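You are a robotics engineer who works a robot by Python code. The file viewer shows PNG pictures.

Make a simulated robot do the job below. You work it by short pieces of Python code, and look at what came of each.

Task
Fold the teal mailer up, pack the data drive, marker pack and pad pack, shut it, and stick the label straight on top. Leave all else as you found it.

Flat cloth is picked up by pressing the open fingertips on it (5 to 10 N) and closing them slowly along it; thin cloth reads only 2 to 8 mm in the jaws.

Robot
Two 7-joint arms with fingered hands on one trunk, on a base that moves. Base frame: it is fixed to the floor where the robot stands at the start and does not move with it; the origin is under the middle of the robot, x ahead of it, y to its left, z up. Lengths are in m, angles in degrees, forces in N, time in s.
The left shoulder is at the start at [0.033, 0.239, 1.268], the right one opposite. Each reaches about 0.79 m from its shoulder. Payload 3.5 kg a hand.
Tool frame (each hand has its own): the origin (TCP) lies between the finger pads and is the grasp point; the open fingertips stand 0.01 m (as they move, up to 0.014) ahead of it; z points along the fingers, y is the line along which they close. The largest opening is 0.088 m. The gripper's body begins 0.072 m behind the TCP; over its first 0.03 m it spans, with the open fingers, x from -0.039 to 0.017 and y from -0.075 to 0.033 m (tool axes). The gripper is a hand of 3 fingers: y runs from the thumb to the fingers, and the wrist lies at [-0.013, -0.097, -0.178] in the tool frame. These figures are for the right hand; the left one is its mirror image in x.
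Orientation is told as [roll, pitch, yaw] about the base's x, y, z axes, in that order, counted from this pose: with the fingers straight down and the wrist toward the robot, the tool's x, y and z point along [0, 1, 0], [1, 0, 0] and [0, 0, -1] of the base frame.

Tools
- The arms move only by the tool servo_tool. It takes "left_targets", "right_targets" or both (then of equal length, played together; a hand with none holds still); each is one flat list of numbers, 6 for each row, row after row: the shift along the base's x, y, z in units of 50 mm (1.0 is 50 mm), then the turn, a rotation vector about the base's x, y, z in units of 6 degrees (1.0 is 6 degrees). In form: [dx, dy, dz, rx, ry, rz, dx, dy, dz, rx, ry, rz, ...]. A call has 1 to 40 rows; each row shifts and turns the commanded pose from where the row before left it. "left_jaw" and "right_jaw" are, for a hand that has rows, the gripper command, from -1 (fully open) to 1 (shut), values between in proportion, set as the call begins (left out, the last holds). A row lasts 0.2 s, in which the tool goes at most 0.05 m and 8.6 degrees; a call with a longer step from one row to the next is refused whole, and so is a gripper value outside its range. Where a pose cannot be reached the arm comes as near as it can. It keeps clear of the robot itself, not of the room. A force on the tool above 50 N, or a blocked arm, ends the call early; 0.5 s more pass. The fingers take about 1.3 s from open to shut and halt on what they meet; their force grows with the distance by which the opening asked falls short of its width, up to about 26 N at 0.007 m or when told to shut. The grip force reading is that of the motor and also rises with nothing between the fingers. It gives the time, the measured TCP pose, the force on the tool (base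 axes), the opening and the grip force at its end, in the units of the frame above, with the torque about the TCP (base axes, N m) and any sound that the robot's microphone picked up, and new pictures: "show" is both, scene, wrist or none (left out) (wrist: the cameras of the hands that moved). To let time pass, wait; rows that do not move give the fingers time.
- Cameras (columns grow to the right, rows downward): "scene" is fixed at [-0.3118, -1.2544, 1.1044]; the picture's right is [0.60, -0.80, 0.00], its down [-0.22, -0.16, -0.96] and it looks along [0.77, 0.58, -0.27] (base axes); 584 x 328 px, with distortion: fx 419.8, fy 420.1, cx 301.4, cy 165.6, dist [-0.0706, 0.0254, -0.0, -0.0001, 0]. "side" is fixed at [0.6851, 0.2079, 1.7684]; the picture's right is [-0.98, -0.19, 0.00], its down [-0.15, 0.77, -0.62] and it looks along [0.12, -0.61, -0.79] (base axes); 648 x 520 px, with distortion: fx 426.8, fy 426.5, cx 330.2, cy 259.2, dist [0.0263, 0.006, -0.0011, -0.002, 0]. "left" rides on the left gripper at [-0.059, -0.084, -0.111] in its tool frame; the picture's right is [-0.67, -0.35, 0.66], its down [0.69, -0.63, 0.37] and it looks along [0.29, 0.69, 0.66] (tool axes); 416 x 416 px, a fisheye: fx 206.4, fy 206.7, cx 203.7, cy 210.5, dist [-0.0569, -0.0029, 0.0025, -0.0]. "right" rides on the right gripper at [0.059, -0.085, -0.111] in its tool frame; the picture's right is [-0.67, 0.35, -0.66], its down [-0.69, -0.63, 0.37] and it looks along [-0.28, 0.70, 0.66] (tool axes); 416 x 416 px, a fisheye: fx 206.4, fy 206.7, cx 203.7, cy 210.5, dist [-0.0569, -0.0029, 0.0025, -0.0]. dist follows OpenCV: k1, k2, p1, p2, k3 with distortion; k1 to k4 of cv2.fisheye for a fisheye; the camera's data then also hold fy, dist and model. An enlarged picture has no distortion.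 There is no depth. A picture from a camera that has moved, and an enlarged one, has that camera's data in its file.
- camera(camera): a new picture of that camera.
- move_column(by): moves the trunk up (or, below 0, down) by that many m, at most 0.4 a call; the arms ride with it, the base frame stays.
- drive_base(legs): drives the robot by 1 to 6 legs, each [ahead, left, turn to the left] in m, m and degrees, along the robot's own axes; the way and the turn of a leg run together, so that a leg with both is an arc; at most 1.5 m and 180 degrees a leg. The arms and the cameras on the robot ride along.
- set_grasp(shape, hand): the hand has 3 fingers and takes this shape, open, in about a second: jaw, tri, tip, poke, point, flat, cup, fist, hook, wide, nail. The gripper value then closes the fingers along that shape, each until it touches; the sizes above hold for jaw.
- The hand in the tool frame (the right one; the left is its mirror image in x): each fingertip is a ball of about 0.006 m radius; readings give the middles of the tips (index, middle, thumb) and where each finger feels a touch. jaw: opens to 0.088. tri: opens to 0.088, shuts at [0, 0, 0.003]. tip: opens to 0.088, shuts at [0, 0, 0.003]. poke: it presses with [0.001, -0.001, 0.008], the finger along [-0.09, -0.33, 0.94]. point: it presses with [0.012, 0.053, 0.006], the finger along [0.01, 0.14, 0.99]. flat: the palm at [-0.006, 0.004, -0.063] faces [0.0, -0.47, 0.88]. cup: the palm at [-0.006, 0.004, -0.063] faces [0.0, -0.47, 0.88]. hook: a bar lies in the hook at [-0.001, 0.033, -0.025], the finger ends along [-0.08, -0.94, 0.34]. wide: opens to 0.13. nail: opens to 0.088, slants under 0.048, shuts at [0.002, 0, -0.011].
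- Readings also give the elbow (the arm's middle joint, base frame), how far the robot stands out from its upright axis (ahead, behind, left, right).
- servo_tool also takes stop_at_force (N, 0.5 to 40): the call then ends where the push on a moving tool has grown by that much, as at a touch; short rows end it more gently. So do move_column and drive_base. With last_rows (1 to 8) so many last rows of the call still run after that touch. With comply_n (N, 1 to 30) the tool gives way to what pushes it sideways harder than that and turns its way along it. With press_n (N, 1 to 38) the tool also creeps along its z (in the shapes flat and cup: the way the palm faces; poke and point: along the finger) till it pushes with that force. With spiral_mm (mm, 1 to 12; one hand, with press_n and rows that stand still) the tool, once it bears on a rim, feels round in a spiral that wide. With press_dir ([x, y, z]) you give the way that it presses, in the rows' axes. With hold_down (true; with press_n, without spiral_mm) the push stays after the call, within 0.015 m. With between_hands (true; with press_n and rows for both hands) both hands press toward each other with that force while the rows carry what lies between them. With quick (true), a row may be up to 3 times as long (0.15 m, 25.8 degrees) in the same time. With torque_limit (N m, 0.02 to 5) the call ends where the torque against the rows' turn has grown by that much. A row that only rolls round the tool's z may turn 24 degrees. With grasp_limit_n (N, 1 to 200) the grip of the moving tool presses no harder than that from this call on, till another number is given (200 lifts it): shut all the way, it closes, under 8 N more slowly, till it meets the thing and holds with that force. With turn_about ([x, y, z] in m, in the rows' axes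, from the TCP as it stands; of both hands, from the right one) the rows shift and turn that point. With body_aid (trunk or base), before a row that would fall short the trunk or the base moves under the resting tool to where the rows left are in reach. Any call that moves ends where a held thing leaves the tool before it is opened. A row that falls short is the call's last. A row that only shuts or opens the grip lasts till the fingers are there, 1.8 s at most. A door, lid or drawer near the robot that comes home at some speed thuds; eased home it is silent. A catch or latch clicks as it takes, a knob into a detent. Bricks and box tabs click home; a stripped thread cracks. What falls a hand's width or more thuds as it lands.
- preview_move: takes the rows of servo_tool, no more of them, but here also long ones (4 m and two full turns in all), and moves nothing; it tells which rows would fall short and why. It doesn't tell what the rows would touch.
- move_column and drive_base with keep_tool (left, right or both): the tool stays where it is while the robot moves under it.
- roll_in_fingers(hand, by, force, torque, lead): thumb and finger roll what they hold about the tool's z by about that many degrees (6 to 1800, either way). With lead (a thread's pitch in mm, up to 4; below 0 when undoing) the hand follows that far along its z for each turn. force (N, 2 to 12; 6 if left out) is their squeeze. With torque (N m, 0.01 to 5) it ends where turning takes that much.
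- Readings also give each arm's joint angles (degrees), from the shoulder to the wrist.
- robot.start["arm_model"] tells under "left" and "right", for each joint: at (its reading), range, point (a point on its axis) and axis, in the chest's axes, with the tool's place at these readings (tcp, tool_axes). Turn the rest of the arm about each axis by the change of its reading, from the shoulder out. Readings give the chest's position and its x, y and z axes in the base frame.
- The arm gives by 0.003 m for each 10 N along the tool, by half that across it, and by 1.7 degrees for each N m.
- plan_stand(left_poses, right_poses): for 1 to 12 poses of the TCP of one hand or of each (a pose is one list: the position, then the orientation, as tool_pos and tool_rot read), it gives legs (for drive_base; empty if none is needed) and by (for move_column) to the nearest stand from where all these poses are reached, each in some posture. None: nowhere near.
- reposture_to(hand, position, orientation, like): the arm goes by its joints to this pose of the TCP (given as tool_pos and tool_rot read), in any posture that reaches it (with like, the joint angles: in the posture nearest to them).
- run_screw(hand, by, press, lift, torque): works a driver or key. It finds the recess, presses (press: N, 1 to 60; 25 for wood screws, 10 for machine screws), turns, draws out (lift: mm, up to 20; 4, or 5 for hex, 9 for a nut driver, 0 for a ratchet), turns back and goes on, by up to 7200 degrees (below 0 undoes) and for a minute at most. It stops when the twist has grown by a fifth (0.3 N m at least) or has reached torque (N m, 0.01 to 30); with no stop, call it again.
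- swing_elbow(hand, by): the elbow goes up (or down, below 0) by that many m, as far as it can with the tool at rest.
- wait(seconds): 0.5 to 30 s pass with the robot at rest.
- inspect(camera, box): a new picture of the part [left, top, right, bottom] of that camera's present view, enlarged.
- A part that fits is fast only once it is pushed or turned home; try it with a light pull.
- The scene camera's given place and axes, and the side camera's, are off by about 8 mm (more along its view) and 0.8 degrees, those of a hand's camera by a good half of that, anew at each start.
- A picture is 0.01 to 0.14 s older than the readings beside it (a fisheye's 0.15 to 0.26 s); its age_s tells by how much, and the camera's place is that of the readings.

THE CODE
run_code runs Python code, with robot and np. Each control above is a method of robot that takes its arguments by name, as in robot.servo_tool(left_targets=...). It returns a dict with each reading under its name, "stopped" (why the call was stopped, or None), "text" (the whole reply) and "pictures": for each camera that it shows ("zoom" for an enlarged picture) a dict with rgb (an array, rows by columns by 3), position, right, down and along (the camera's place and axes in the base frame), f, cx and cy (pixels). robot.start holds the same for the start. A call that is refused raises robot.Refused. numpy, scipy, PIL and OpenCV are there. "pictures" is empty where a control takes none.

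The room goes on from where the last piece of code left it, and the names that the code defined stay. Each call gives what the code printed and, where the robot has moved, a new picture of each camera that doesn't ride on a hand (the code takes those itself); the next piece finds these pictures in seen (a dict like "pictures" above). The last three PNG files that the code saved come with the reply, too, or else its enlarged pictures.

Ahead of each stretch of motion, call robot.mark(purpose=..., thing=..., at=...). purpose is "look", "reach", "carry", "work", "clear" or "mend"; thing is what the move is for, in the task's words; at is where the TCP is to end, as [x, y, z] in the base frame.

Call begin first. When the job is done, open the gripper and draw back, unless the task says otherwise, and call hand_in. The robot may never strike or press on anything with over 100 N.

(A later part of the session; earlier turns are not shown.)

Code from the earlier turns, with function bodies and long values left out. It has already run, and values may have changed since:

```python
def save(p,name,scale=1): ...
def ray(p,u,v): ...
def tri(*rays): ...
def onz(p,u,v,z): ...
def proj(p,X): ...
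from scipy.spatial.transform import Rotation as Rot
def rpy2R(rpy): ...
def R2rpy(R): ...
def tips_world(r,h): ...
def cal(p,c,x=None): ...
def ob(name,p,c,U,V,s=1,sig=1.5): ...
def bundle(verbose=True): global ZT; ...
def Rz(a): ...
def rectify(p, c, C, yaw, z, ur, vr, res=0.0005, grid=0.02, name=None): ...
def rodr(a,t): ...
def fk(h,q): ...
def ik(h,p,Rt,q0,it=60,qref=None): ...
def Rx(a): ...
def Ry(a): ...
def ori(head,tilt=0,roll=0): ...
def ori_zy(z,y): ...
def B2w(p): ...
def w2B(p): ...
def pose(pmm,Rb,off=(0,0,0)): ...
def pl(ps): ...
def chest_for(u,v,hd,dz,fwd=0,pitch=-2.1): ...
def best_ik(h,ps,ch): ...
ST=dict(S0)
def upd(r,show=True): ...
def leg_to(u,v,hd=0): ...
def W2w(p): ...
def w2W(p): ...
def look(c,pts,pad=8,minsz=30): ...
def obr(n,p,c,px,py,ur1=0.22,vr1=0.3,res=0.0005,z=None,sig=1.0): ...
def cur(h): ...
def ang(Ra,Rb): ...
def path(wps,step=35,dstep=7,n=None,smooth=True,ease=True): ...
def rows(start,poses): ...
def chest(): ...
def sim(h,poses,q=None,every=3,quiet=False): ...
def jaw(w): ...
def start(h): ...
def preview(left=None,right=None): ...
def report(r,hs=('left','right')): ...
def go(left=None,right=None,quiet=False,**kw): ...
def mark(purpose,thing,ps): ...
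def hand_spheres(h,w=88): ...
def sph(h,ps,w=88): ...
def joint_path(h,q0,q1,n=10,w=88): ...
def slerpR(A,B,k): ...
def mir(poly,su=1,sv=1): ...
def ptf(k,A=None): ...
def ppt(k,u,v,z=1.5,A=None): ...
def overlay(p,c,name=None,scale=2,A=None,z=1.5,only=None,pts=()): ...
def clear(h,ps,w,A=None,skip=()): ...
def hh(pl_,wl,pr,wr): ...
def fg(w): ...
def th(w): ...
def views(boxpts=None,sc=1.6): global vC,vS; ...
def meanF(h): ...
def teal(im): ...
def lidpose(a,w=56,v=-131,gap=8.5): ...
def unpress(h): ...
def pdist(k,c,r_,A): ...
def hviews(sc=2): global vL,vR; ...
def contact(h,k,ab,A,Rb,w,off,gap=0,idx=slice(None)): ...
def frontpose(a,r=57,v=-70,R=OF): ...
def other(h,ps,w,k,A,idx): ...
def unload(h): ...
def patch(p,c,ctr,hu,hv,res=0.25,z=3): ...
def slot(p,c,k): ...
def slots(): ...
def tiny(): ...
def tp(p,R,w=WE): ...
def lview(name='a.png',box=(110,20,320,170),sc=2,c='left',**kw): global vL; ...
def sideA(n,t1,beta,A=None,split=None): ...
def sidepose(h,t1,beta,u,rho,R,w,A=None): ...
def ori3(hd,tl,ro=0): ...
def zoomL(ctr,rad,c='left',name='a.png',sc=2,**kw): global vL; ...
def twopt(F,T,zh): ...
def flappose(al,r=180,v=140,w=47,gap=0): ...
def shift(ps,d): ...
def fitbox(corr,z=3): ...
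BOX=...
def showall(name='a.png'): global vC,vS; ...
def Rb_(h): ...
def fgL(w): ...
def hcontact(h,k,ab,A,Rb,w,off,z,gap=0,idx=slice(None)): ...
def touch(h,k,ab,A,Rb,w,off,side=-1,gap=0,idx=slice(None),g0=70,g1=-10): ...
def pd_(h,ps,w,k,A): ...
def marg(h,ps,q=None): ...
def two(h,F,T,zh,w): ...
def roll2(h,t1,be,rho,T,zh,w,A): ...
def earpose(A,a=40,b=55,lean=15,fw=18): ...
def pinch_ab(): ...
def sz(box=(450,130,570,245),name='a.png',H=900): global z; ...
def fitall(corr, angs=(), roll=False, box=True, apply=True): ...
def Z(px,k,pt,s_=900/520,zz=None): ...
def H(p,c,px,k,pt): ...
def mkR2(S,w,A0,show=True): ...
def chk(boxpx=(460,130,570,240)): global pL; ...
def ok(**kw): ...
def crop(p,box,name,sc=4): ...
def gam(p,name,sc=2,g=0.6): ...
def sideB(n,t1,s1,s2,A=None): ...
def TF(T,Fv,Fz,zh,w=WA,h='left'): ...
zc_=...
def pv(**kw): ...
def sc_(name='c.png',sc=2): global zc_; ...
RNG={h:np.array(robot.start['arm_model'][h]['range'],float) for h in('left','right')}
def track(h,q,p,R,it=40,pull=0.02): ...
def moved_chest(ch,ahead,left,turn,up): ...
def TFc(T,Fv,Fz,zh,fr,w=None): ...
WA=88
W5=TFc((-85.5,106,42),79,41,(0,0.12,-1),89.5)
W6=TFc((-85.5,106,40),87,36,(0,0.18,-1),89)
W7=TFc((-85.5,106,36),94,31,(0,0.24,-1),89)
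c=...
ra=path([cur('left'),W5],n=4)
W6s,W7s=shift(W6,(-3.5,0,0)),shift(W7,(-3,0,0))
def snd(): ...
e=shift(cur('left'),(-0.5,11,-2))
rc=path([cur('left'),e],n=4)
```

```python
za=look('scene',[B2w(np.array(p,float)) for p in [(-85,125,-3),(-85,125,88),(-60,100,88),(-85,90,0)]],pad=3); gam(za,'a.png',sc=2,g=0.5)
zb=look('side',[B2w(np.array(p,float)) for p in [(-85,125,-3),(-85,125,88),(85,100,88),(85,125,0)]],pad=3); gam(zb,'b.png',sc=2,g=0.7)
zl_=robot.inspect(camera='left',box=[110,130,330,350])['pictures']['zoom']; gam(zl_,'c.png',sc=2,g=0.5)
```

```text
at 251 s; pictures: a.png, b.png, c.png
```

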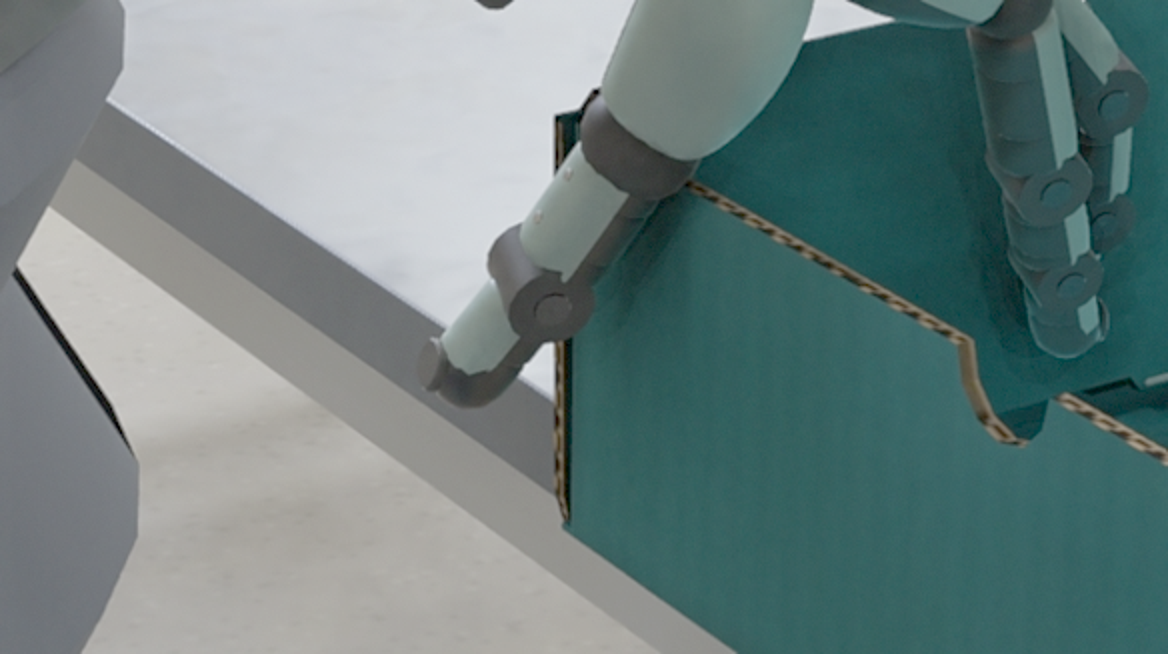

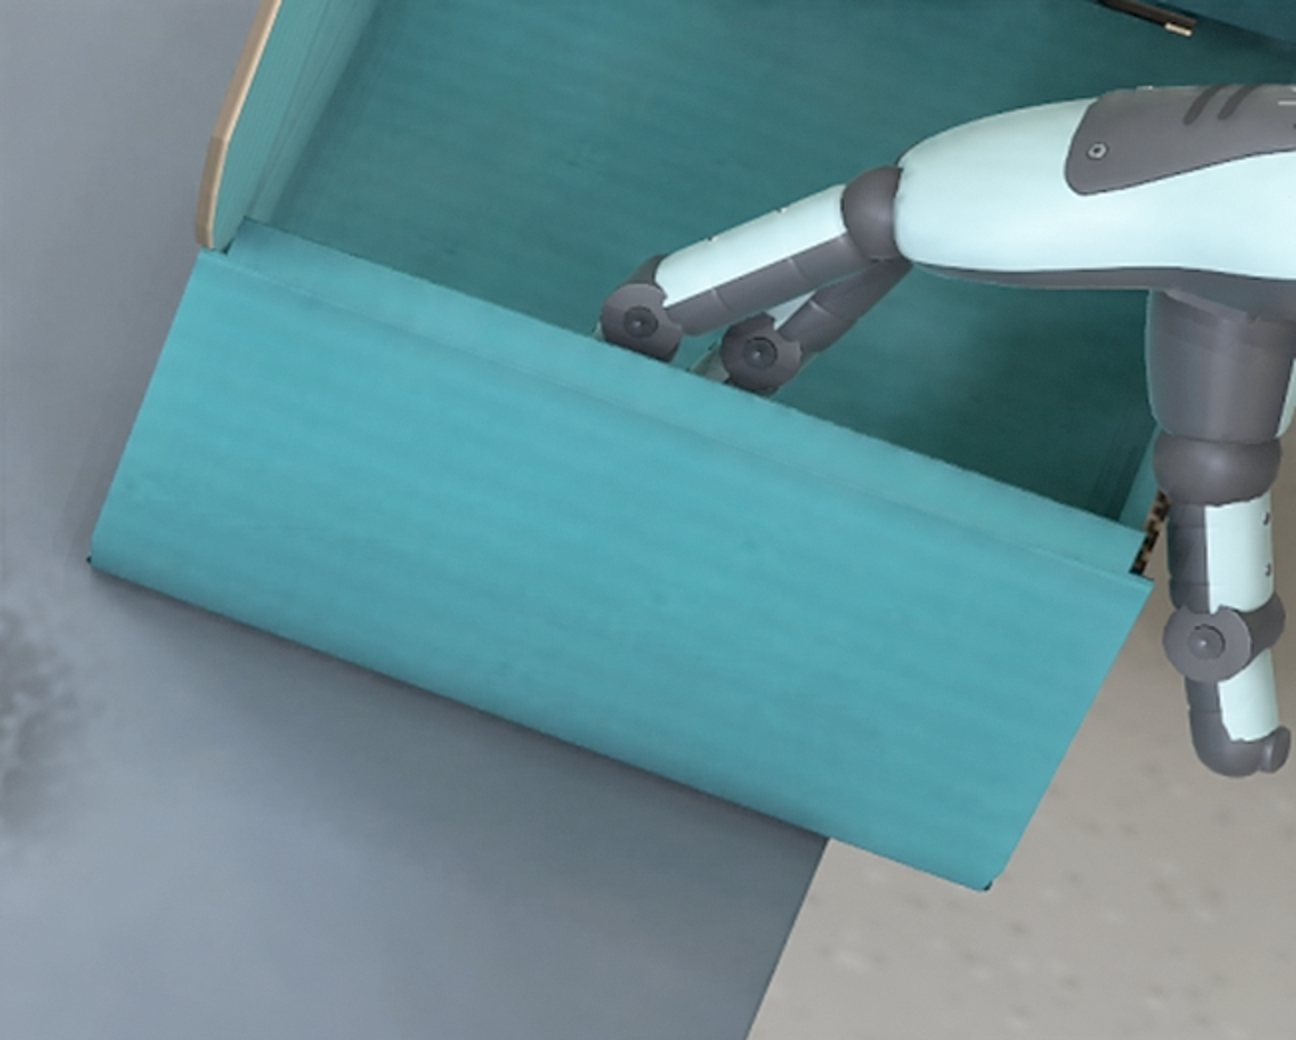

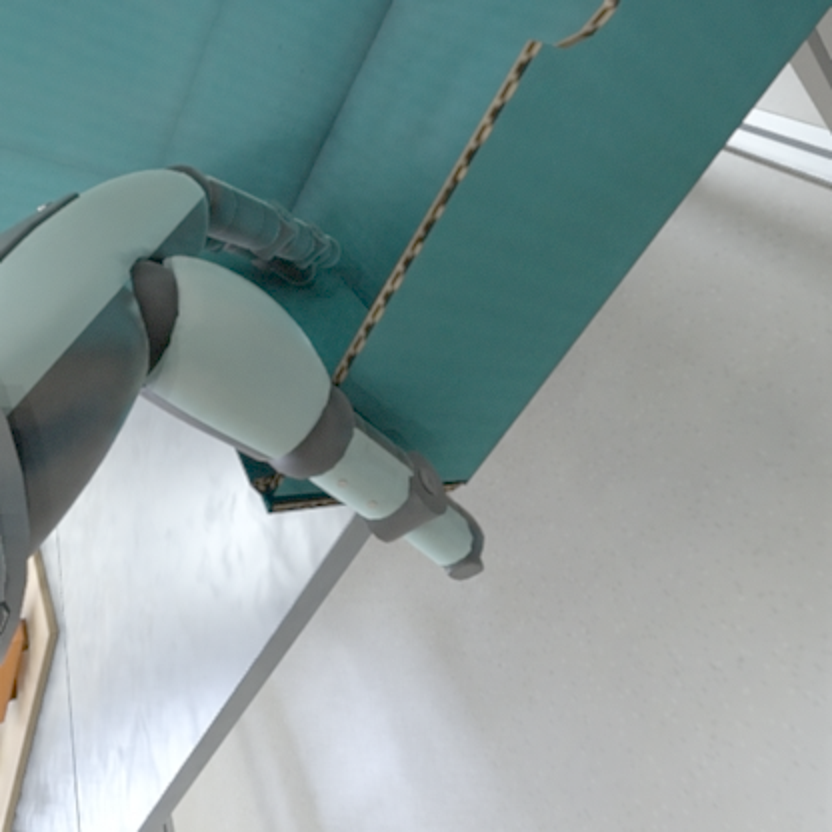

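```python
cs=[(zb,'side',(90/2,560/2),'base',(78,118.5,0.5)),(zb,'side',(988/2,890/2),'base',(-78,118.5,0.5)),(zb,'side',(1153/2,580/2),'outL',(-78,190,0)),(zb,'side',(200/2,250/2),'outL',(78,190,0)),
    (za,'scene',(566/2,527/2),'base',(-78,117,0)),(za,'scene',(555/2,116/2),'outL',(-78,190,0)),H(zl_,'left',(269,513),'outL',(-78,190,0)),H(zl_,'left',(467,482),'base',(-78,117,0))]
x=fitall(cs,('outL',),apply=False)
pL_,RL_=cur('left'); Fw=pL_+RL_@np.array(ST['left_fingertips'][1]); FB=w2B(Fw); print(FB, ST['left_fingertips'])
def about(ps,ctr,Rw):
    return (ctr+Rw@(ps[0]-ctr),Rw@ps[1])
def Bax(v): return Rz(BOX['yaw'])@np.array(v,float)
def rotB(ax,deg): return Rot.from_rotvec(np.radians(deg)*Bax(ax)/np.linalg.norm(ax)).as_matrix()
t1=[about(cur('left'),Fw,rotB((0,1,0),a)) for a in np.linspace(4,32,8)]
c,_=sph('left',t1[-1],88); print('tilt',np.round(c[[0,23]]),pv(left=t1+[shift(t1[-1],(20,0,0))]))
t2=[about(cur('left'),Fw,rotB((0,0,1),-a)) for a in np.linspace(5,80,16)]
print('turn',pv(left=t2))
t3=[about(about(cur('left'),Fw,rotB((1,0,0),-13*a/80)),Fw,rotB((0,0,1),-a)) for a in np.linspace(5,80,16)]
print('turn+upright',np.round(Rz(-BOX['yaw'])@t3[-1][1],2),pv(left=t3))
```

```text
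du,dv,dyaw,roll [ 1.   1.8 -2.  -0. ] {'outL': 90.6} res [0.7 1.7 2.1 1.  1.8 0.9 1.6 3.3]
[  9.181  102.591   33.8433] [[-0.0048, 0.0486, 0.0022], [0.007, 0.053, 0.003], [0.0009, -0.0548, -0.0006]]
tilt [[-76. 112.  92.]
 [  7. 105.  36.]] left hand would fall short: row 6, 7, 8, 9 (row 6: joint 5, 7 at its end (1 is at the shoulder); short by 0.004 m and 4.0 degrees; another posture of the arm reaches the 
turn left hand would fall short: row 5, 6, 7, 8, 9, 10, 11, 12, 13, 14, 15, 16 (row 5: joint 5, 7 at its end (1 is at the shoulder); short by 0.004 m and 3.0 degrees; another 
turn+upright [[ 1.    0.01  0.  ]
 [ 0.01 -1.    0.01]
 [ 0.   -0.01 -1.  ]] left hand would fall short: row 5, 6, 7, 8, 9, 10, 11, 12, 13, 14, 15, 16 (row 5: joint 5, 7 at its end (1 is at the shoulder); short by 0.005 m and 5.0 degrees; another
at 251 s; pictures: scene, side
```

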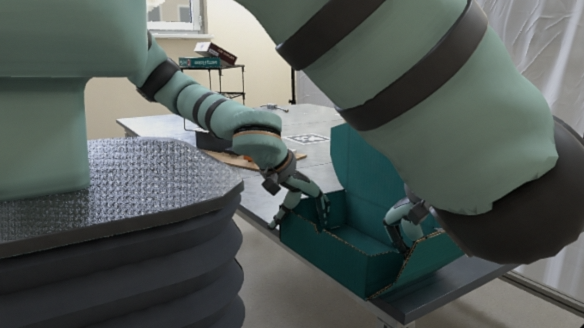

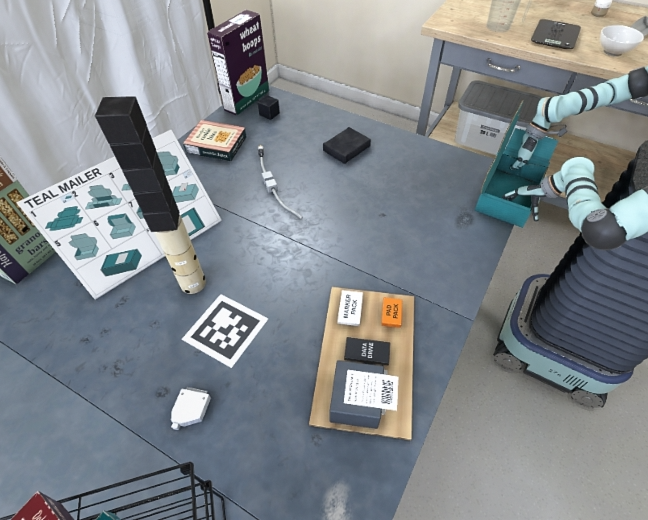

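```python
BOX['o']=B2w(np.array([1.0,1.8,0.])); BOX['yaw']-=2.0
ch=chest(); q0=np.array(ST['left_joint angles'],float); p0,R0_=cur('left')
def toC(ps,c=None):
    c=c or ch; return c[1].T@(ps[0]-c[0]),c[1].T@ps[1]
def selfmotion(h,q,ps,sgn,n=60,step=4):
    lo,hi=RNG[h].T; out=[]; prev=None; P_,R_=toC(ps)
    q=track(h,q,P_,R_,it=12,pull=0)[0]
    for k in range(n):
        x,Rf,pts,axs=fk(h,q); J=np.array([np.r_[np.cross(a,x-pt),0.2*a] for a,pt in zip(axs,pts)]).T
        nv=np.linalg.svd(J)[2][-1]
        if prev is None: nv*=sgn*np.sign(nv[0])
        elif nv@prev<0: nv=-nv
        prev=nv; q2=q+nv*step
        if ((q2<lo-0.5)|(q2>hi+0.5)).any(): break
        q,e,ea,m,pts=track(h,np.clip(q2,lo,hi),P_,R_,it=10,pull=0)
        out.append((q.copy(),w2B(ch[0]+ch[1]@pts[3])))
    return out
for sgn in (1,-1):
    o=selfmotion('left',q0,cur('left'),sgn)
    print(sgn,len(o))
    for q,el in o[::6]+o[-1:]:
        res=[]
        for seq in (t1,t3):
            qq=q.copy(); w=0
            for ps in seq[1::2]: qq,e,ea,m,_=track('left',qq,*toC(ps),it=20); w=max(w,ea)
            res.append('%.1f %s'%(w,np.round(qq)))
        print(np.round(q),np.round(el),'| tilt',res[0],'| turn',res[1])
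```

```text
1 6
[  41.   39.  -78.  108.  159.   96. -134.] [-209.  352.  298.] | tilt 20.0 [  37.   31.  -62.  104.  162.  116. -155.] | turn 13.2 [  70.   50. -111.   81.  158.  -29.  -87.]
[  50.   40.  -88.  108.  164.   94. -124.] [-178.  347.  329.] | tilt 12.1 [  34.   27.  -52.   99.  164.  120. -170.] | turn 7.9 [  69.   51. -109.   81.  155.  -30.  -85.]
-1 15
[  37.   38.  -73.  108.  157.   97. -139.] [-224.  351.  284.] | tilt 20.0 [  37.   31.  -62.  104.  162.  116. -154.] | turn 8.3 [  69.   51. -108.   81.  154.  -30.  -84.]
[  25.   33.  -60.  108.  150.   98. -152.] [-270.  339.  246.] | tilt 19.6 [  35.   29.  -59.  104.  160.  118. -158.] | turn 17.3 [  69.   51. -109.   81.  156.  -30.  -85.]
[  15.   24.  -47.  107.  143.   97. -166.] [-318.  310.  212.] | tilt 18.2 [  31.   25.  -53.  101.  154.  123. -168.] | turn 24.9 [  70.   50. -111.   81.  159.  -29.  -88.]
[  12.   21.  -43.  107.  141.   96. -171.] [-334.  295.  203.] | tilt 12.1 [  34.   27.  -52.   99.  164.  120. -170.] | turn 30.9 [  72.   50. -113.   81.  162.  -28.  -90.]
at 251 s; pictures: none, as the robot has not moved
```

```python
FB=w2B(Fw); tipoff=np.array(ST['left_fingertips'][1])*1000
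def byTip(hd,tl,lean,F=None):
    Rb=Rx(lean)@ori(hd,tl) if (Rx(lean)@np.array([0,0,-1.]))[1]*lean>=0 else Rx(-lean)@ori(hd,tl)
    return pose(tuple(FB if F is None else F),Rb,tuple(tipoff))
print(np.round(Rb_('left'),2)); print(np.round(Rz(-BOX['yaw'])@byTip(-7,-3,13)[1],2))
tests={'a':[(-10,0,0),(-30,0,0),(-60,0,0),(-90,0,0)],
 'b':[(-10,10,5),(-30,12,0),(-60,10,0),(-90,0,0)],
 'c':[(-10,0,-5),(-30,5,-8),(-60,5,-5),(-90,0,0)],
 'd':[(-15,5,5),(-30,5,3),(-45,5,0)],
 'e':[(-20,8,3),(-35,15,0),(-60,15,0),(-90,10,0)],
 'f':[(0,-15,13),(5,-33,15)],'g':[(10,-15,20),(15,-33,25)],'h':[(-7,-18,3),(-7,-33,0)]}
for k,v in tests.items():
    seq=path([cur('left')]+[byTip(*a) for a in v],step=12,dstep=5)
    print(k,len(seq),pv(left=seq))
```

```text
[[ 0.13  0.99 -0.02]
 [ 0.97 -0.13  0.23]
 [ 0.22 -0.05 -0.97]]
[[ 0.12  0.99 -0.05]
 [ 0.97 -0.11  0.23]
 [ 0.22 -0.08 -0.97]]
a 24 left hand would fall short: row 7, 8, 9, 10, 11, 12, 13, 14, 15, 16, 17, 18, 19, 20, 21, 22, 23, 24 (row 7: joint 5, 7 at its end (1 is at the shoulder); short by 0.004 m
b 24 every row is in reach
c 25 left hand would fall short: row 7, 8, 9, 10, 11, 12, 13, 14, 15, 16, 17, 18, 19, 20, 21, 22, 23, 24, 25 (row 7: joint 5, 7 at its end (1 is at the shoulder); short by 0.0
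d 12 every row is in reach
e 23 every row is in reach
f 10 every row is in reach
g 11 every row is in reach
h 9 left hand would fall short: row 6, 7, 8 (row 6: joint 5, 7 at its end (1 is at the shoulder); short by 0.004 m and 4.0 degrees; another posture of the arm reaches the las
at 251 s; pictures: scene, side
```

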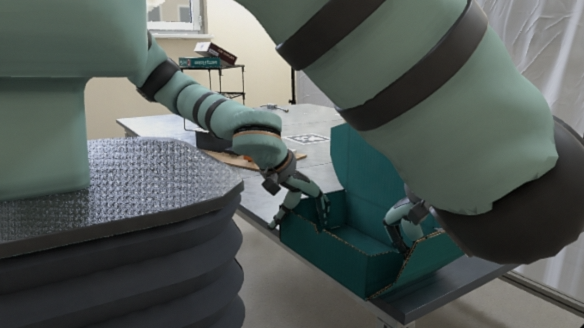

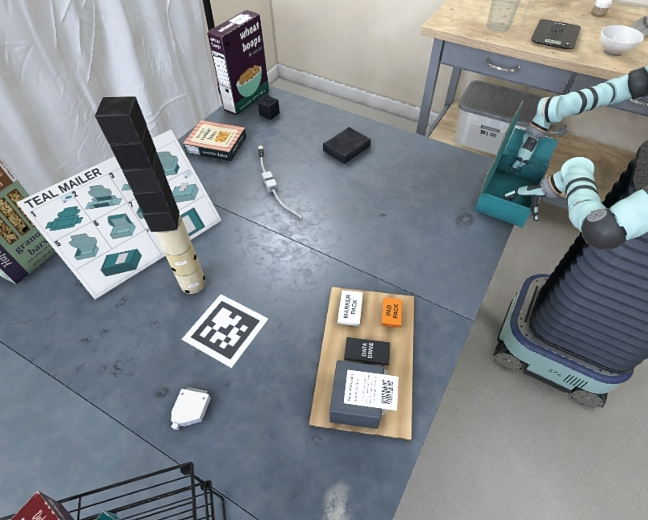

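```python
print(np.round(FB,1))
def twoM(T,Fm,zh):
    f=tipoff.copy(); t=np.array([0.5,-50,1.0])
    a=(f-t)/np.linalg.norm(f-t); bz=np.array([0,0,1.])-a*a[2]; bz/=np.linalg.norm(bz)
    D=np.linalg.norm(f-t); T=np.array(T,float); Fm=np.array(Fm,float)
    T[0]=Fm[0]-np.sqrt(D*D-(T[1]-Fm[1])**2-(T[2]-Fm[2])**2)
    d=(Fm-T)/D; zz=np.array(zh,float)-d*np.dot(zh,d); zz/=np.linalg.norm(zz)
    Rb=np.c_[np.cross(d,zz),d,zz]@np.c_[np.cross(a,bz),a,bz].T
    return pose(tuple(Fm),Rb,tuple(f)),T
A=sideB('L',90,45,122); A['front']=90
for fz in (42,50):
  for ln in (0.25,0.45,0.7,1.0):
    fv=FB[1]+(fz-34)*0.22
    m1,T1=twoM((0,111,66),(2,fv-1,fz-3),(0,(ln+0.25)/2,-1))
    m2,T2=twoM((0,112,91),(6,fv,fz),(0,ln,-1))
    m3,T3=twoM((0,113.5,90),(36,fv,fz),(0,ln,-1))
    seq=path([cur('left'),m1,m2,m3],step=10,dstep=4)
    print(fz,ln,np.round(T2),np.round(T3),len(seq),pv(left=seq+[shift(m3,(0,0,-6))])[:75],clear('left',m3,88,A,skip=('inL','spL')))
```

```text
[  4.7 101.   33.8]
42 0.25 [-84. 112.  91.] [-55. 114.  90.] 13 left hand would fall short: row 7, 8, 9, 12 (row 7: joint 5, 7 at its end ( {'bearL': (2, 23), 'outL': (5, 23), 'fearL': (14, 0)}
42 0.45 [-84. 112.  91.] [-55. 114.  90.] 14 left hand would fall short: row 9, 10, 13 (row 9: joint 5, 7 at its end (1  {'bearL': (3, 23), 'outL': (5, 23), 'fearL': (14, 0)}
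42 0.7 [-84. 112.  91.] [-55. 114.  90.] 15 left hand would fall short: row 10, 11, 14 (row 10: joint 5, 7 at its end ( {'bearL': (3, 23), 'outL': (5, 23), 'fearL': (14, 0)}
42 1.0 [-84. 112.  91.] [-55. 114.  90.] 18 left hand would fall short: row 13, 17 (row 13: joint 5, 7 at its end (1 is {'bearL': (3, 23), 'outL': (5, 23), 'fearL': (14, 0)}
50 0.25 [-88. 112.  91.] [-59. 114.  90.] 11 left hand would fall short: row 7, 10 (row 7: joint 5, 7 at its end (1 is a {'bearL': (1, 23), 'outL': (3, 23), 'fearL': (14, 0)}
50 0.45 [-88. 112.  91.] [-59. 114.  90.] 12 left hand would fall short: row 10, 12 (row 10: joint 5, 7 at its end (1 is {'bearL': (1, 23), 'outL': (3, 23), 'fearL': (14, 0)}
50 0.7 [-88. 112.  91.] [-59. 114.  90.] 14 left hand would fall short: row 13 (row 13: joint 5, 7 at its end (1 is at  {'bearL': (1, 23), 'outL': (3, 23), 'fearL': (14, 0)}
50 1.0 [-88. 112.  91.] [-59. 114.  90.] 17 left hand would fall short: row 16 (row 16: joint 5, 7 at its end (1 is at  {'bearL': (1, 23), 'outL': (4, 23), 'fearL': (14, 0)}
at 251 s; pictures: scene, side
```

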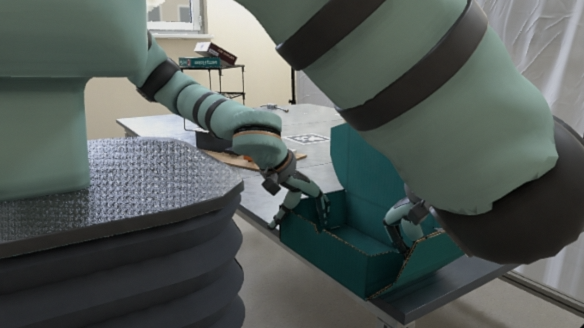

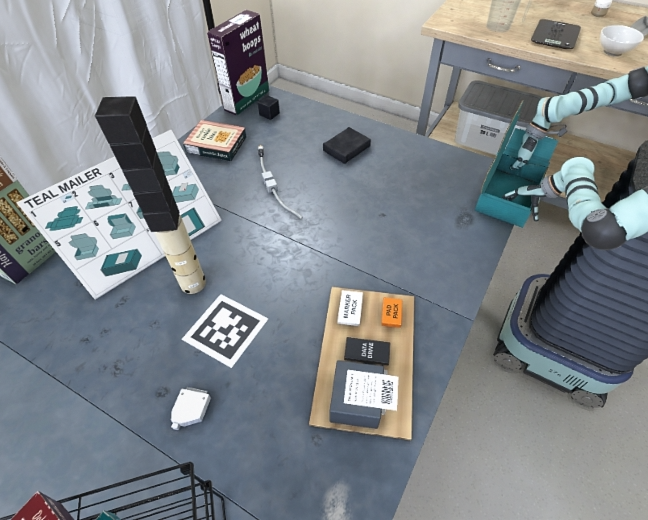

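```python
def byMid(hd,tl,lean,F,w):
    Rb=(Rx(lean) if (Rx(1)@np.array([0,0,-1.]))[1]>0 else Rx(-lean))@ori(hd,tl)
    return pose(tuple(F),Rb,(8.5,w/2+6.3,3))
A=sideB('L',90,45,122); A['front']=90
print('now',np.round(pd_('left',cur('left'),86,'inL',A)[[23,28,31,33]]),clear('left',cur('left'),86,A,skip=('inL',)), w2B(pL_+RL_@np.array([8.5,50.3,3])/1000))
T1=[(-13,2,10,(0,102,38),88),(-22,6,7,(-3,102.5,41),88),(-33,9,6,(-4,102.5,42),88)]
T2=[(-50,10,6,(-5,102.5,40),64),(-70,7,5,(-6,102.5,37),36),(-86,3,3,(-8,103,34),12)]
P1=[];P2=[]
for tab,out in((T1,P1),(T2,P2)):
    for hd,tl,ln,F,w in tab:
        ps=byMid(hd,tl,ln,F,w); out.append(ps); c,_=sph('left',ps,w)
        print(hd,np.round(w2B(ps[0])),np.round(c[[0,12,23]]).tolist(),np.round(pd_('left',ps,w,'inL',A)[[12,23,28,31,32,33]]),clear('left',ps,w,A,skip=('inL','bearL','fearL')))
s1_=path([cur('left')]+P1,step=9,dstep=4); s2_=path([P1[-1]]+P2,n=11)
print(len(s1_),pv(left=s1_+s2_))
```

```text
now [-6. -1.  2.  9.] {'spL': (4, 31), 'fearL': (5, 23), 'bearL': (5, 23)} [  2.1856 102.8073  34.305 ]
-13 [-51. 105.  40.] [[-100.0, 116.0, 38.0], [-3.0, 89.0, 36.0], [-0.0, 103.0, 38.0]] [ 6. -6. -1.  0.  2.  8.] {'spL': (1, 31), 'outL': (6, 31), 'front': (12, 8)}
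-22 [-53. 114.  40.] [[-99.0, 133.0, 35.0], [-8.0, 90.0, 39.0], [-3.0, 103.0, 41.0]] [ 6. -6. -3. -5.  1.  8.] {'spL': (-3, 31), 'outL': (2, 31), 'front': (17, 9)}
-33 [-51. 123.  39.] [[-92.0, 151.0, 32.0], [-12.0, 91.0, 41.0], [-4.0, 103.0, 42.0]] [ 5. -6. -4. -6.  2. 10.] {'spL': (-6, 31), 'outL': (-1, 30), 'front': (23, 34)}
-50 [-36. 127.  39.] [[-60.0, 156.0, 33.0], [-16.0, 94.0, 39.0], [-5.0, 103.0, 40.0]] [ 2. -6. -0. -6.  0.  8.] {'spL': (-5, 31), 'outL': (0, 31), 'table': (28, 0)}
-70 [-22. 123.  39.] [[-30.0, 145.0, 36.0], [-19.0, 98.0, 37.0], [-6.0, 103.0, 37.0]] [-2. -6.  7.  4.  2.  6.] {'spL': (4, 32), 'outL': (7, 23), 'base': (28, 12)}
-86 [-17. 115.  37.] [[-18.0, 127.0, 35.0], [-21.0, 102.0, 34.0], [-8.0, 103.0, 34.0]] [-6. -6. 13. 14. 14. 14.] {'outL': (2, 0), 'spL': (8, 39), 'base': (25, 12)}
10 every row is in reach
at 251 s; pictures: scene, side
```

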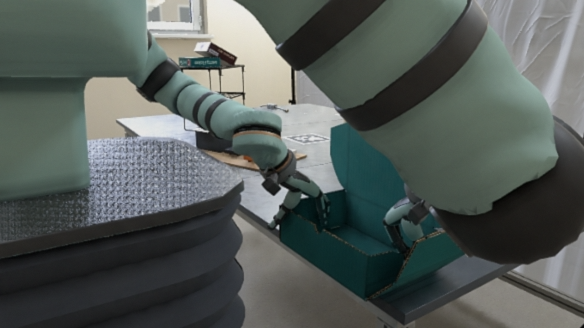

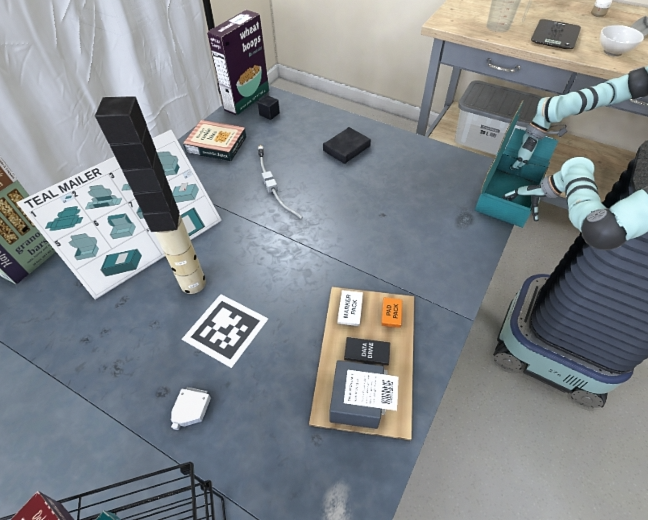

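```python
BOX['o']=B2w(np.array([0,2.0,0.]))
A=sideB('L',90,45,129); A['front']=90
print('now',np.round(pd_('left',cur('left'),86,'inL',A)[[23,28,31,33]]),clear('left',cur('left'),86,A,skip=('inL',)), w2B(pL_+RL_@np.array([8.5,50.3,3])/1000))
T1=[(-13,2,11,(0,100,38),88),(-23,7,8,(-3,100.5,43),88)]
T2=[(-33,9,8,(-5,100.5,43),74),(-46,10,8,(-6,100.5,41),56),(-60,9,7,(-7,100.5,38),38),(-74,6,6,(-8,101,35),22),(-86,2,4,(-8,102,33),10)]
P1=[];P2=[]
for tab,out in((T1,P1),(T2,P2)):
    for hd,tl,ln,F,w in tab:
        ps=byMid(hd,tl,ln,F,w); out.append(ps); c,_=sph('left',ps,w)
        print(hd,np.round(w2B(ps[0])),np.round(c[[0,12,23]]).tolist(),np.round(pd_('left',ps,w,'inL',A)[[12,23,28,31,32,33]]),clear('left',ps,w,A,skip=('inL','bearL','fearL')))
s1_=path([cur('left')]+P1,step=9,dstep=4)
s2_=[]
for a,b in zip([P1[-1]]+P2[:-1],P2): s2_+=path([a,b],n=2,ease=False)
print(len(s1_),len(s2_),pv(left=s1_+s2_))
```

```text
now [-1.  3.  5. 10.] {'spL': (6, 31), 'fearL': (7, 23), 'bearL': (7, 23)} [  2.1856 100.8073  34.305 ]
-13 [-51. 103.  40.] [[-100.0, 114.0, 38.0], [-3.0, 87.0, 35.0], [-0.0, 101.0, 38.0]] [14.  1.  3.  3.  5. 10.] {'spL': (4, 31), 'outL': (8, 31), 'front': (12, 8)}
-23 [-53. 113.  42.] [[-98.0, 133.0, 36.0], [-9.0, 88.0, 41.0], [-3.0, 101.0, 43.0]] [13.  1.  1. -2.  3. 10.] {'spL': (-1, 31), 'outL': (4, 30), 'front': (17, 9)}
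-33 [-46. 117.  42.] [[-81.0, 141.0, 36.0], [-13.0, 89.0, 41.0], [-5.0, 101.0, 43.0]] [12.  1.  3. -2.  3. 10.] {'spL': (-1, 31), 'outL': (5, 31), 'front': (17, 8)}
-46 [-36. 120.  41.] [[-59.0, 144.0, 36.0], [-16.0, 91.0, 40.0], [-6.0, 101.0, 41.0]] [10.  1.  6. -0.  2.  9.] {'spL': (1, 31), 'outL': (6, 31), 'front': (24, 8)}
-60 [-27. 118.  39.] [[-39.0, 140.0, 36.0], [-19.0, 94.0, 37.0], [-7.0, 101.0, 38.0]] [ 7.  0. 10.  5.  4.  8.] {'spL': (5, 32), 'outL': (9, 23), 'base': (28, 12)}
-74 [-21. 115.  38.] [[-26.0, 132.0, 36.0], [-21.0, 98.0, 35.0], [-8.0, 101.0, 35.0]] [ 3. -0. 15. 12. 10. 11.] {'outL': (7, 0), 'spL': (7, 39), 'base': (26, 12)}
-86 [-17. 113.  36.] [[-18.0, 124.0, 35.0], [-21.0, 101.0, 33.0], [-8.0, 102.0, 33.0]] [-1. -2. 18. 17. 17. 17.] {'outL': (-1, 0), 'spL': (9, 39), 'base': (24, 12)}
7 10 every row is in reach
at 251 s; pictures: scene, side
```

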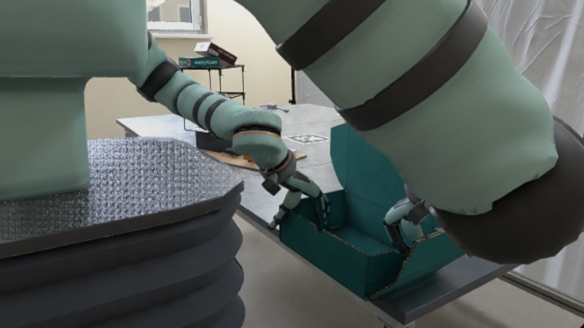

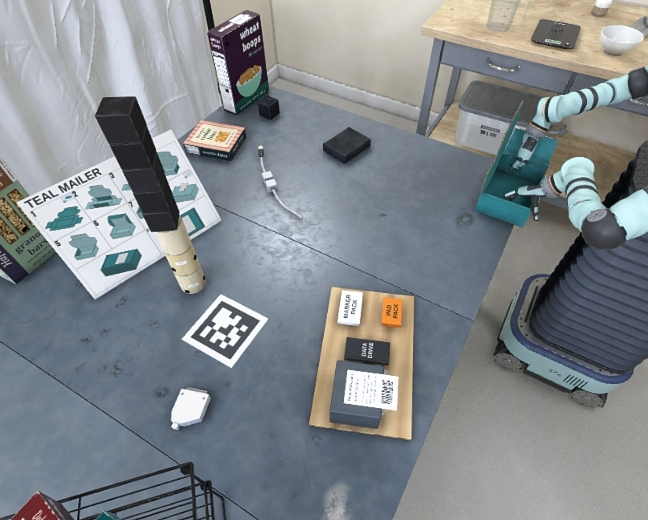

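```python
s1_=path([cur('left')]+[shift(p,(0,-1,0)) for p in P1],step=9,dstep=4)
mark('work','teal mailer (press left inner wall against the ears)',s1_[-1])
r=go(left=s1_+[s1_[-1]]); print(r['stopped'],snd())
sc_()
s2_=[]
for a,b in zip([cur('left')]+P2[:-1],P2): s2_+=path([a,b],n=2,ease=False)
print(pv(left=s2_))
```

```text
t 252.6 stopped None
left B [-51.8 113.5  37. ] z [ 0.11  0.1  -0.99] y [ 0.92 -0.4   0.06] F_B [-0.1 -9.4 -1.7] w 0.0824 grip 0.1 q [  33.   49.  -73.  113.  162.   68. -134.]
    tips [[-9.0, 89.9, 37.2], [-2.5, 103.1, 37.3], [-98.5, 133.8, 32.9]]
right B [  23.3 -111.    36.6] z [ 0.26 -0.17 -0.95] y [-0.03  0.98 -0.18] F_B [ 0.2  6.6 16.8] w 0.0001 grip 26.4 q [ 37.  28. -50.  83.  73. -68. -34.]
    tips [[19.9, -109.7, 32.7], [31.0, -108.3, 36.0], [23.9, -118.1, 35.6]]
   | left_touch: [-, [0.0137, 0.0493, 0.0056], -]
   | right_touch: [[0.0049, -0.0004, 0.0031], [-0.0052, 0.0001, 0.0049], [0.0, -0.0035, 0.0022]]
   | left joints allow a turn about the tool's z of: [0.0, -260.0]
None []
every row is in reach
at 253 s; pictures: scene, side, c.png
```

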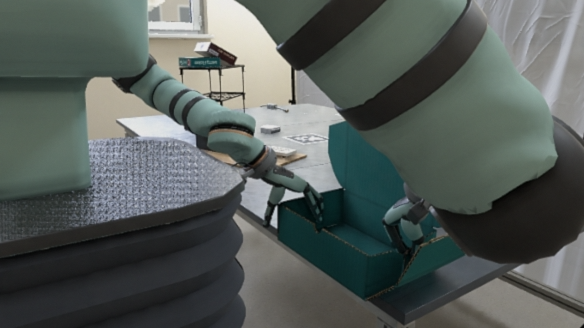

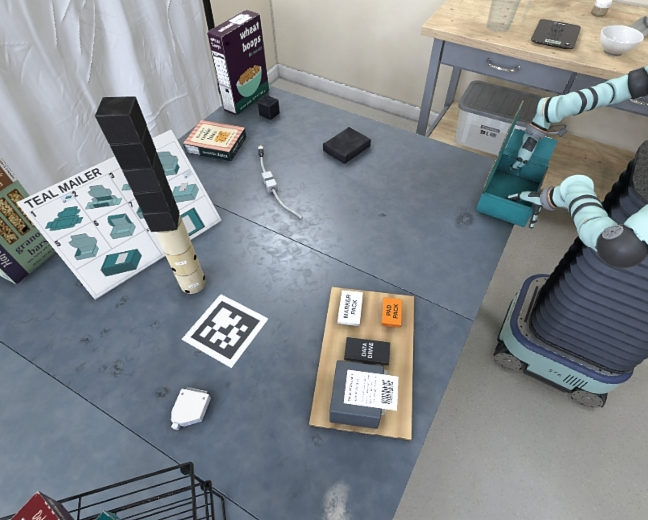

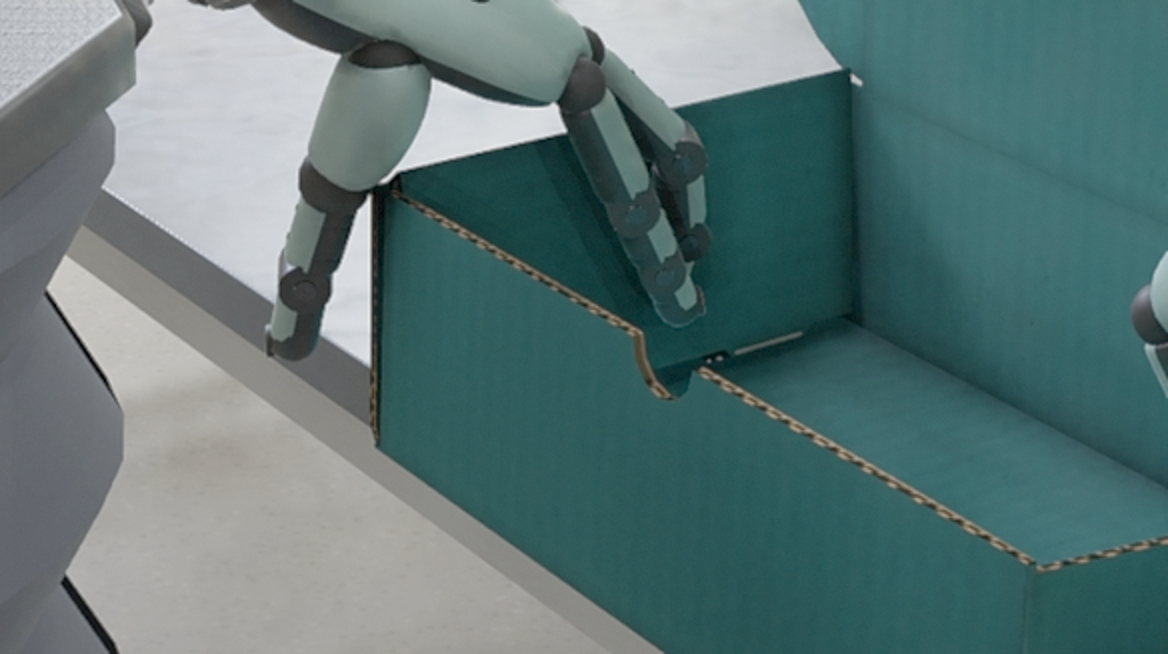

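```python
ch=chest(); q0=np.array(ST['left_joint angles'],float)
for ps in [cur('left')]+s2_[:4]:
    q,e,ea,m,_=track('left',q0,*toC(ps),it=25,pull=0)
    o=selfmotion('left',q,ps,1); print(round(ea,1),np.round(q),len(o),np.round(o[-1][0]) if o else None)
zb=look('side',[B2w(np.array(p,float)) for p in [(-85,125,-3),(-85,125,88),(85,100,88),(85,125,0)]],pad=3); overlay(zb,'side',name='b.png',scale=1.5,A=A)
overlay(zc_,'scene',name='c.png',scale=2,A=A)
```

```text
0.0 [  33.   48.  -74.  112.  162.   68. -134.] 31 [  90.   26. -146.  111.  159.   70.  -58.]
0.0 [  48.   52.  -92.  112.  163.   61. -118.] 24 [  89.   28. -146.  111.  154.   66.  -58.]
0.0 [  53.   54.  -97.  112.  164.   54. -113.] 22 [  89.   31. -146.  111.  149.   62.  -58.]
0.0 [  63.   53. -109.  110.  162.   44. -103.] 18 [  89.   33. -147.  109.  144.   55.  -56.]
0.0 [  66.   53. -113.  107.  162.   35.  -99.] 17 [  89.   36. -146.  106.  138.   47.  -55.]
at 253 s; pictures: b.png, c.png
```

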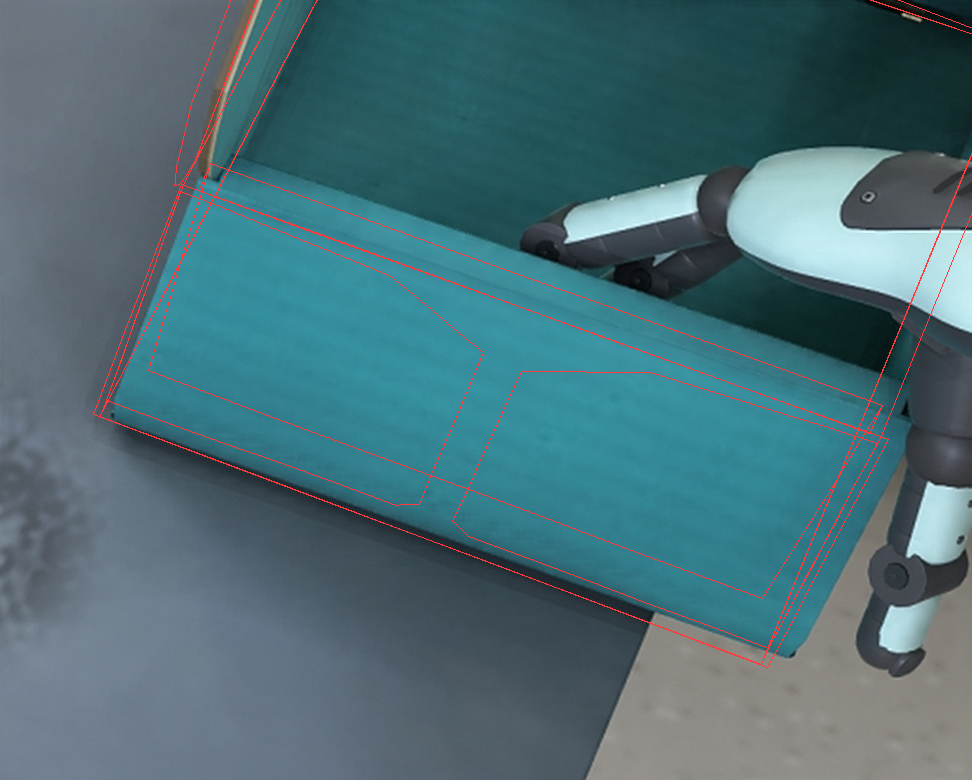

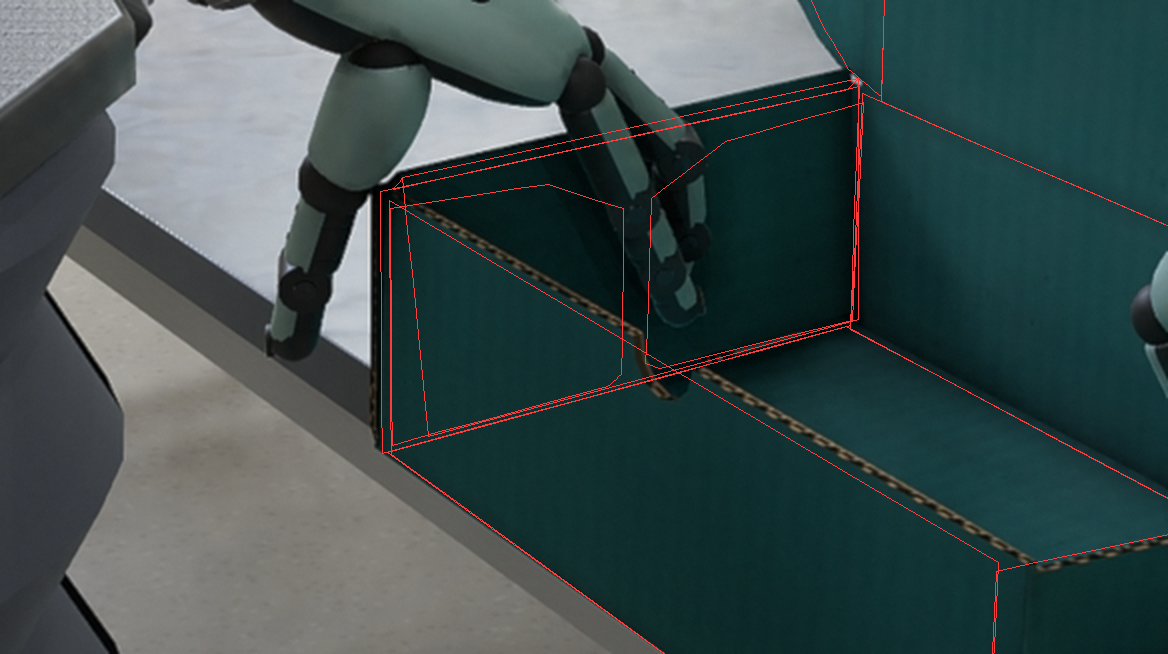

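```python
BOX['o']=B2w(np.array([-2.5,0,0.])); BOX['yaw']+=1.5
pL_,RL_=cur('left'); print(w2B(pL_+RL_@np.array(ST['left_fingertips'][1])))
T2=[(-34,7,7,(0,102,39),74),(-47,9,7,(-2,102,38),56),(-61,8,6,(-4,102,36),38),(-75,5,5,(-6,102.5,34),22),(-87,2,3,(-7,103.5,32),10)]
P2=[byMid(*a) for a in T2]
s2_=[]
for a,b in zip([cur('left')]+P2[:-1],P2): s2_+=path([a,b],n=2,ease=False)
if ok(left=s2_):
    mark('work','teal mailer (press left inner wall against the ears)',s2_[-1])
    r=go(left=s2_+[s2_[-1]]*2,left_jaw=1,grasp_limit_n=8); print(r['stopped'],snd())
    sc_()
```

```text
[  2.6932 103.0314  37.3327]
t 255.5 stopped None
left B [-14.8 117.5  35.6] z [ 0.    0.02 -1.  ] y [ 0.07 -1.   -0.02] F_B [ 0.8 -6.7 -0.1] w 0.0297 grip 7.7 q [  72.   49. -113.   88.  146.  -19.  -75.]
    tips [[-18.8, 99.1, 31.2], [-4.5, 94.1, 33.8], [-15.5, 132.2, 34.7]]
right B [  22.9 -111.6   36.3] z [ 0.25 -0.18 -0.95] y [ 0.    0.98 -0.19] F_B [ 0.2  5.2 17.1] w 0.0001 grip 25.5 q [ 37.  28. -50.  83.  73. -68. -34.]
    tips [[19.5, -110.2, 32.4], [30.6, -109.0, 35.7], [23.3, -118.7, 35.3]]
   | left_mean force: [-0.08, -4.27, 0.28]
   | left_touch: [[-0.0036, 0.0149, 0.0053], -, -]
   | right_mean force: [1.78, 4.75, 17.49]
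   | right_touch: [[0.0044, -0.0002, 0.0028], [-0.0063, -0.0014, 0.0045], [0.0, -0.0045, 0.0016]]
   | left joints allow a turn about the tool's z of: [220.0, -60.0]
None []
at 256 s; pictures: scene, side, c.png
```

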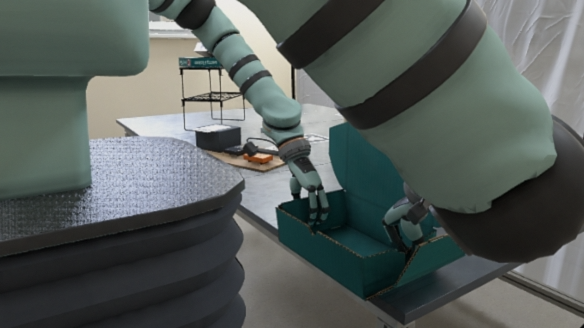

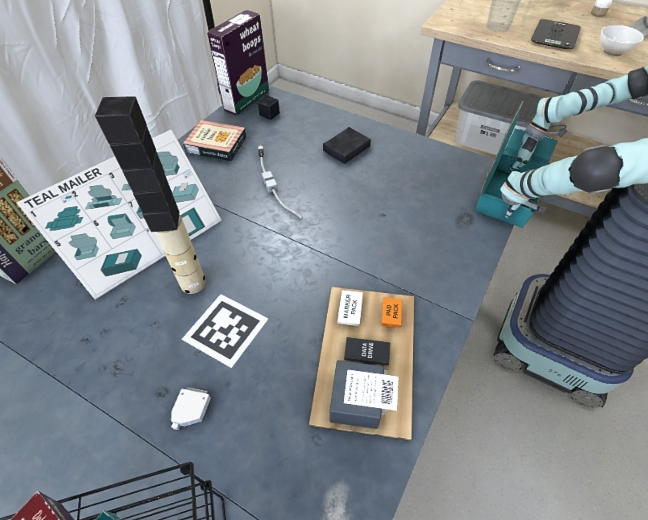

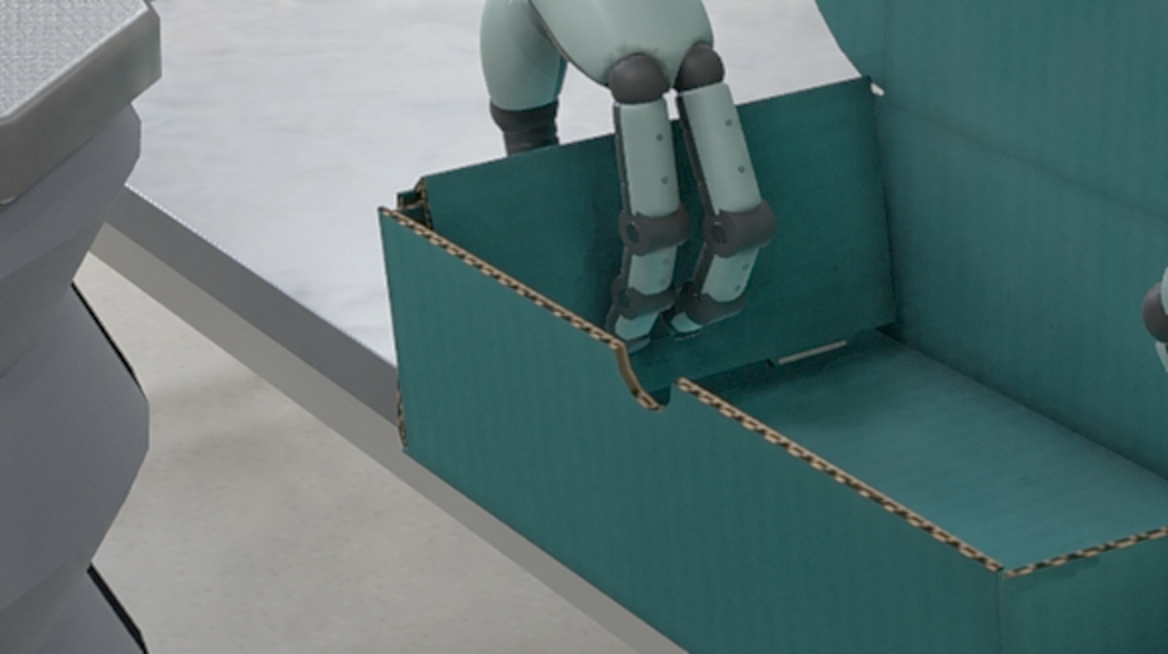

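```python
c0=cur('left'); e1=shift(c0,(0,-6.5,-3)); e2=shift(c0,(0,-5,-20))
rr=path([c0,e1],n=2,ease=False)+path([e1,e2],n=4,ease=False)
if ok(left=rr):
    mark('work','teal mailer (press top of left wall down)',e2)
    r=go(left=rr,left_jaw=1,stop_at_force=16); print(r['stopped'],snd())
    sc_()
    zr_=robot.inspect(camera='right',box=[190,65,300,175])['pictures']['zoom']; gam(zr_,'b.png',sc=2)
```

```text
t 257.6 stopped None
left B [-14.2 113.3  18.1] z [-0.    0.01 -1.  ] y [ 0.07 -1.   -0.01] F_B [-0.9 -1.7  7.6] w 0.0207 grip 8.1 q [  67.   47. -108.   84.  140.  -21.  -72.]
    tips [[-18.4, 100.3, 13.7], [-3.9, 95.1, 16.3], [-15.2, 127.5, 17.2]]
right B [  22.8 -111.5   36.3] z [ 0.26 -0.18 -0.95] y [ 0.    0.98 -0.18] F_B [ 1.7  4.7 17. ] w 0.0001 grip 26.1 q [ 37.  28. -50.  83.  73. -68. -34.]
    tips [[19.4, -110.1, 32.4], [30.5, -109.0, 35.7], [23.2, -118.6, 35.3]]
   | left_touch: [[-0.0046, 0.009, 0.0038], -, [-0.0013, -0.0092, 0.0016]]
   | right_touch: [[0.0048, 0.0001, 0.0031], [-0.007, -0.0014, 0.0047], [-0.0006, -0.0034, 0.0022]]
   | left joints allow a turn about the tool's z of: [220.0, -60.0]
None []
at 258 s; pictures: scene, side, c.png, b.png
```

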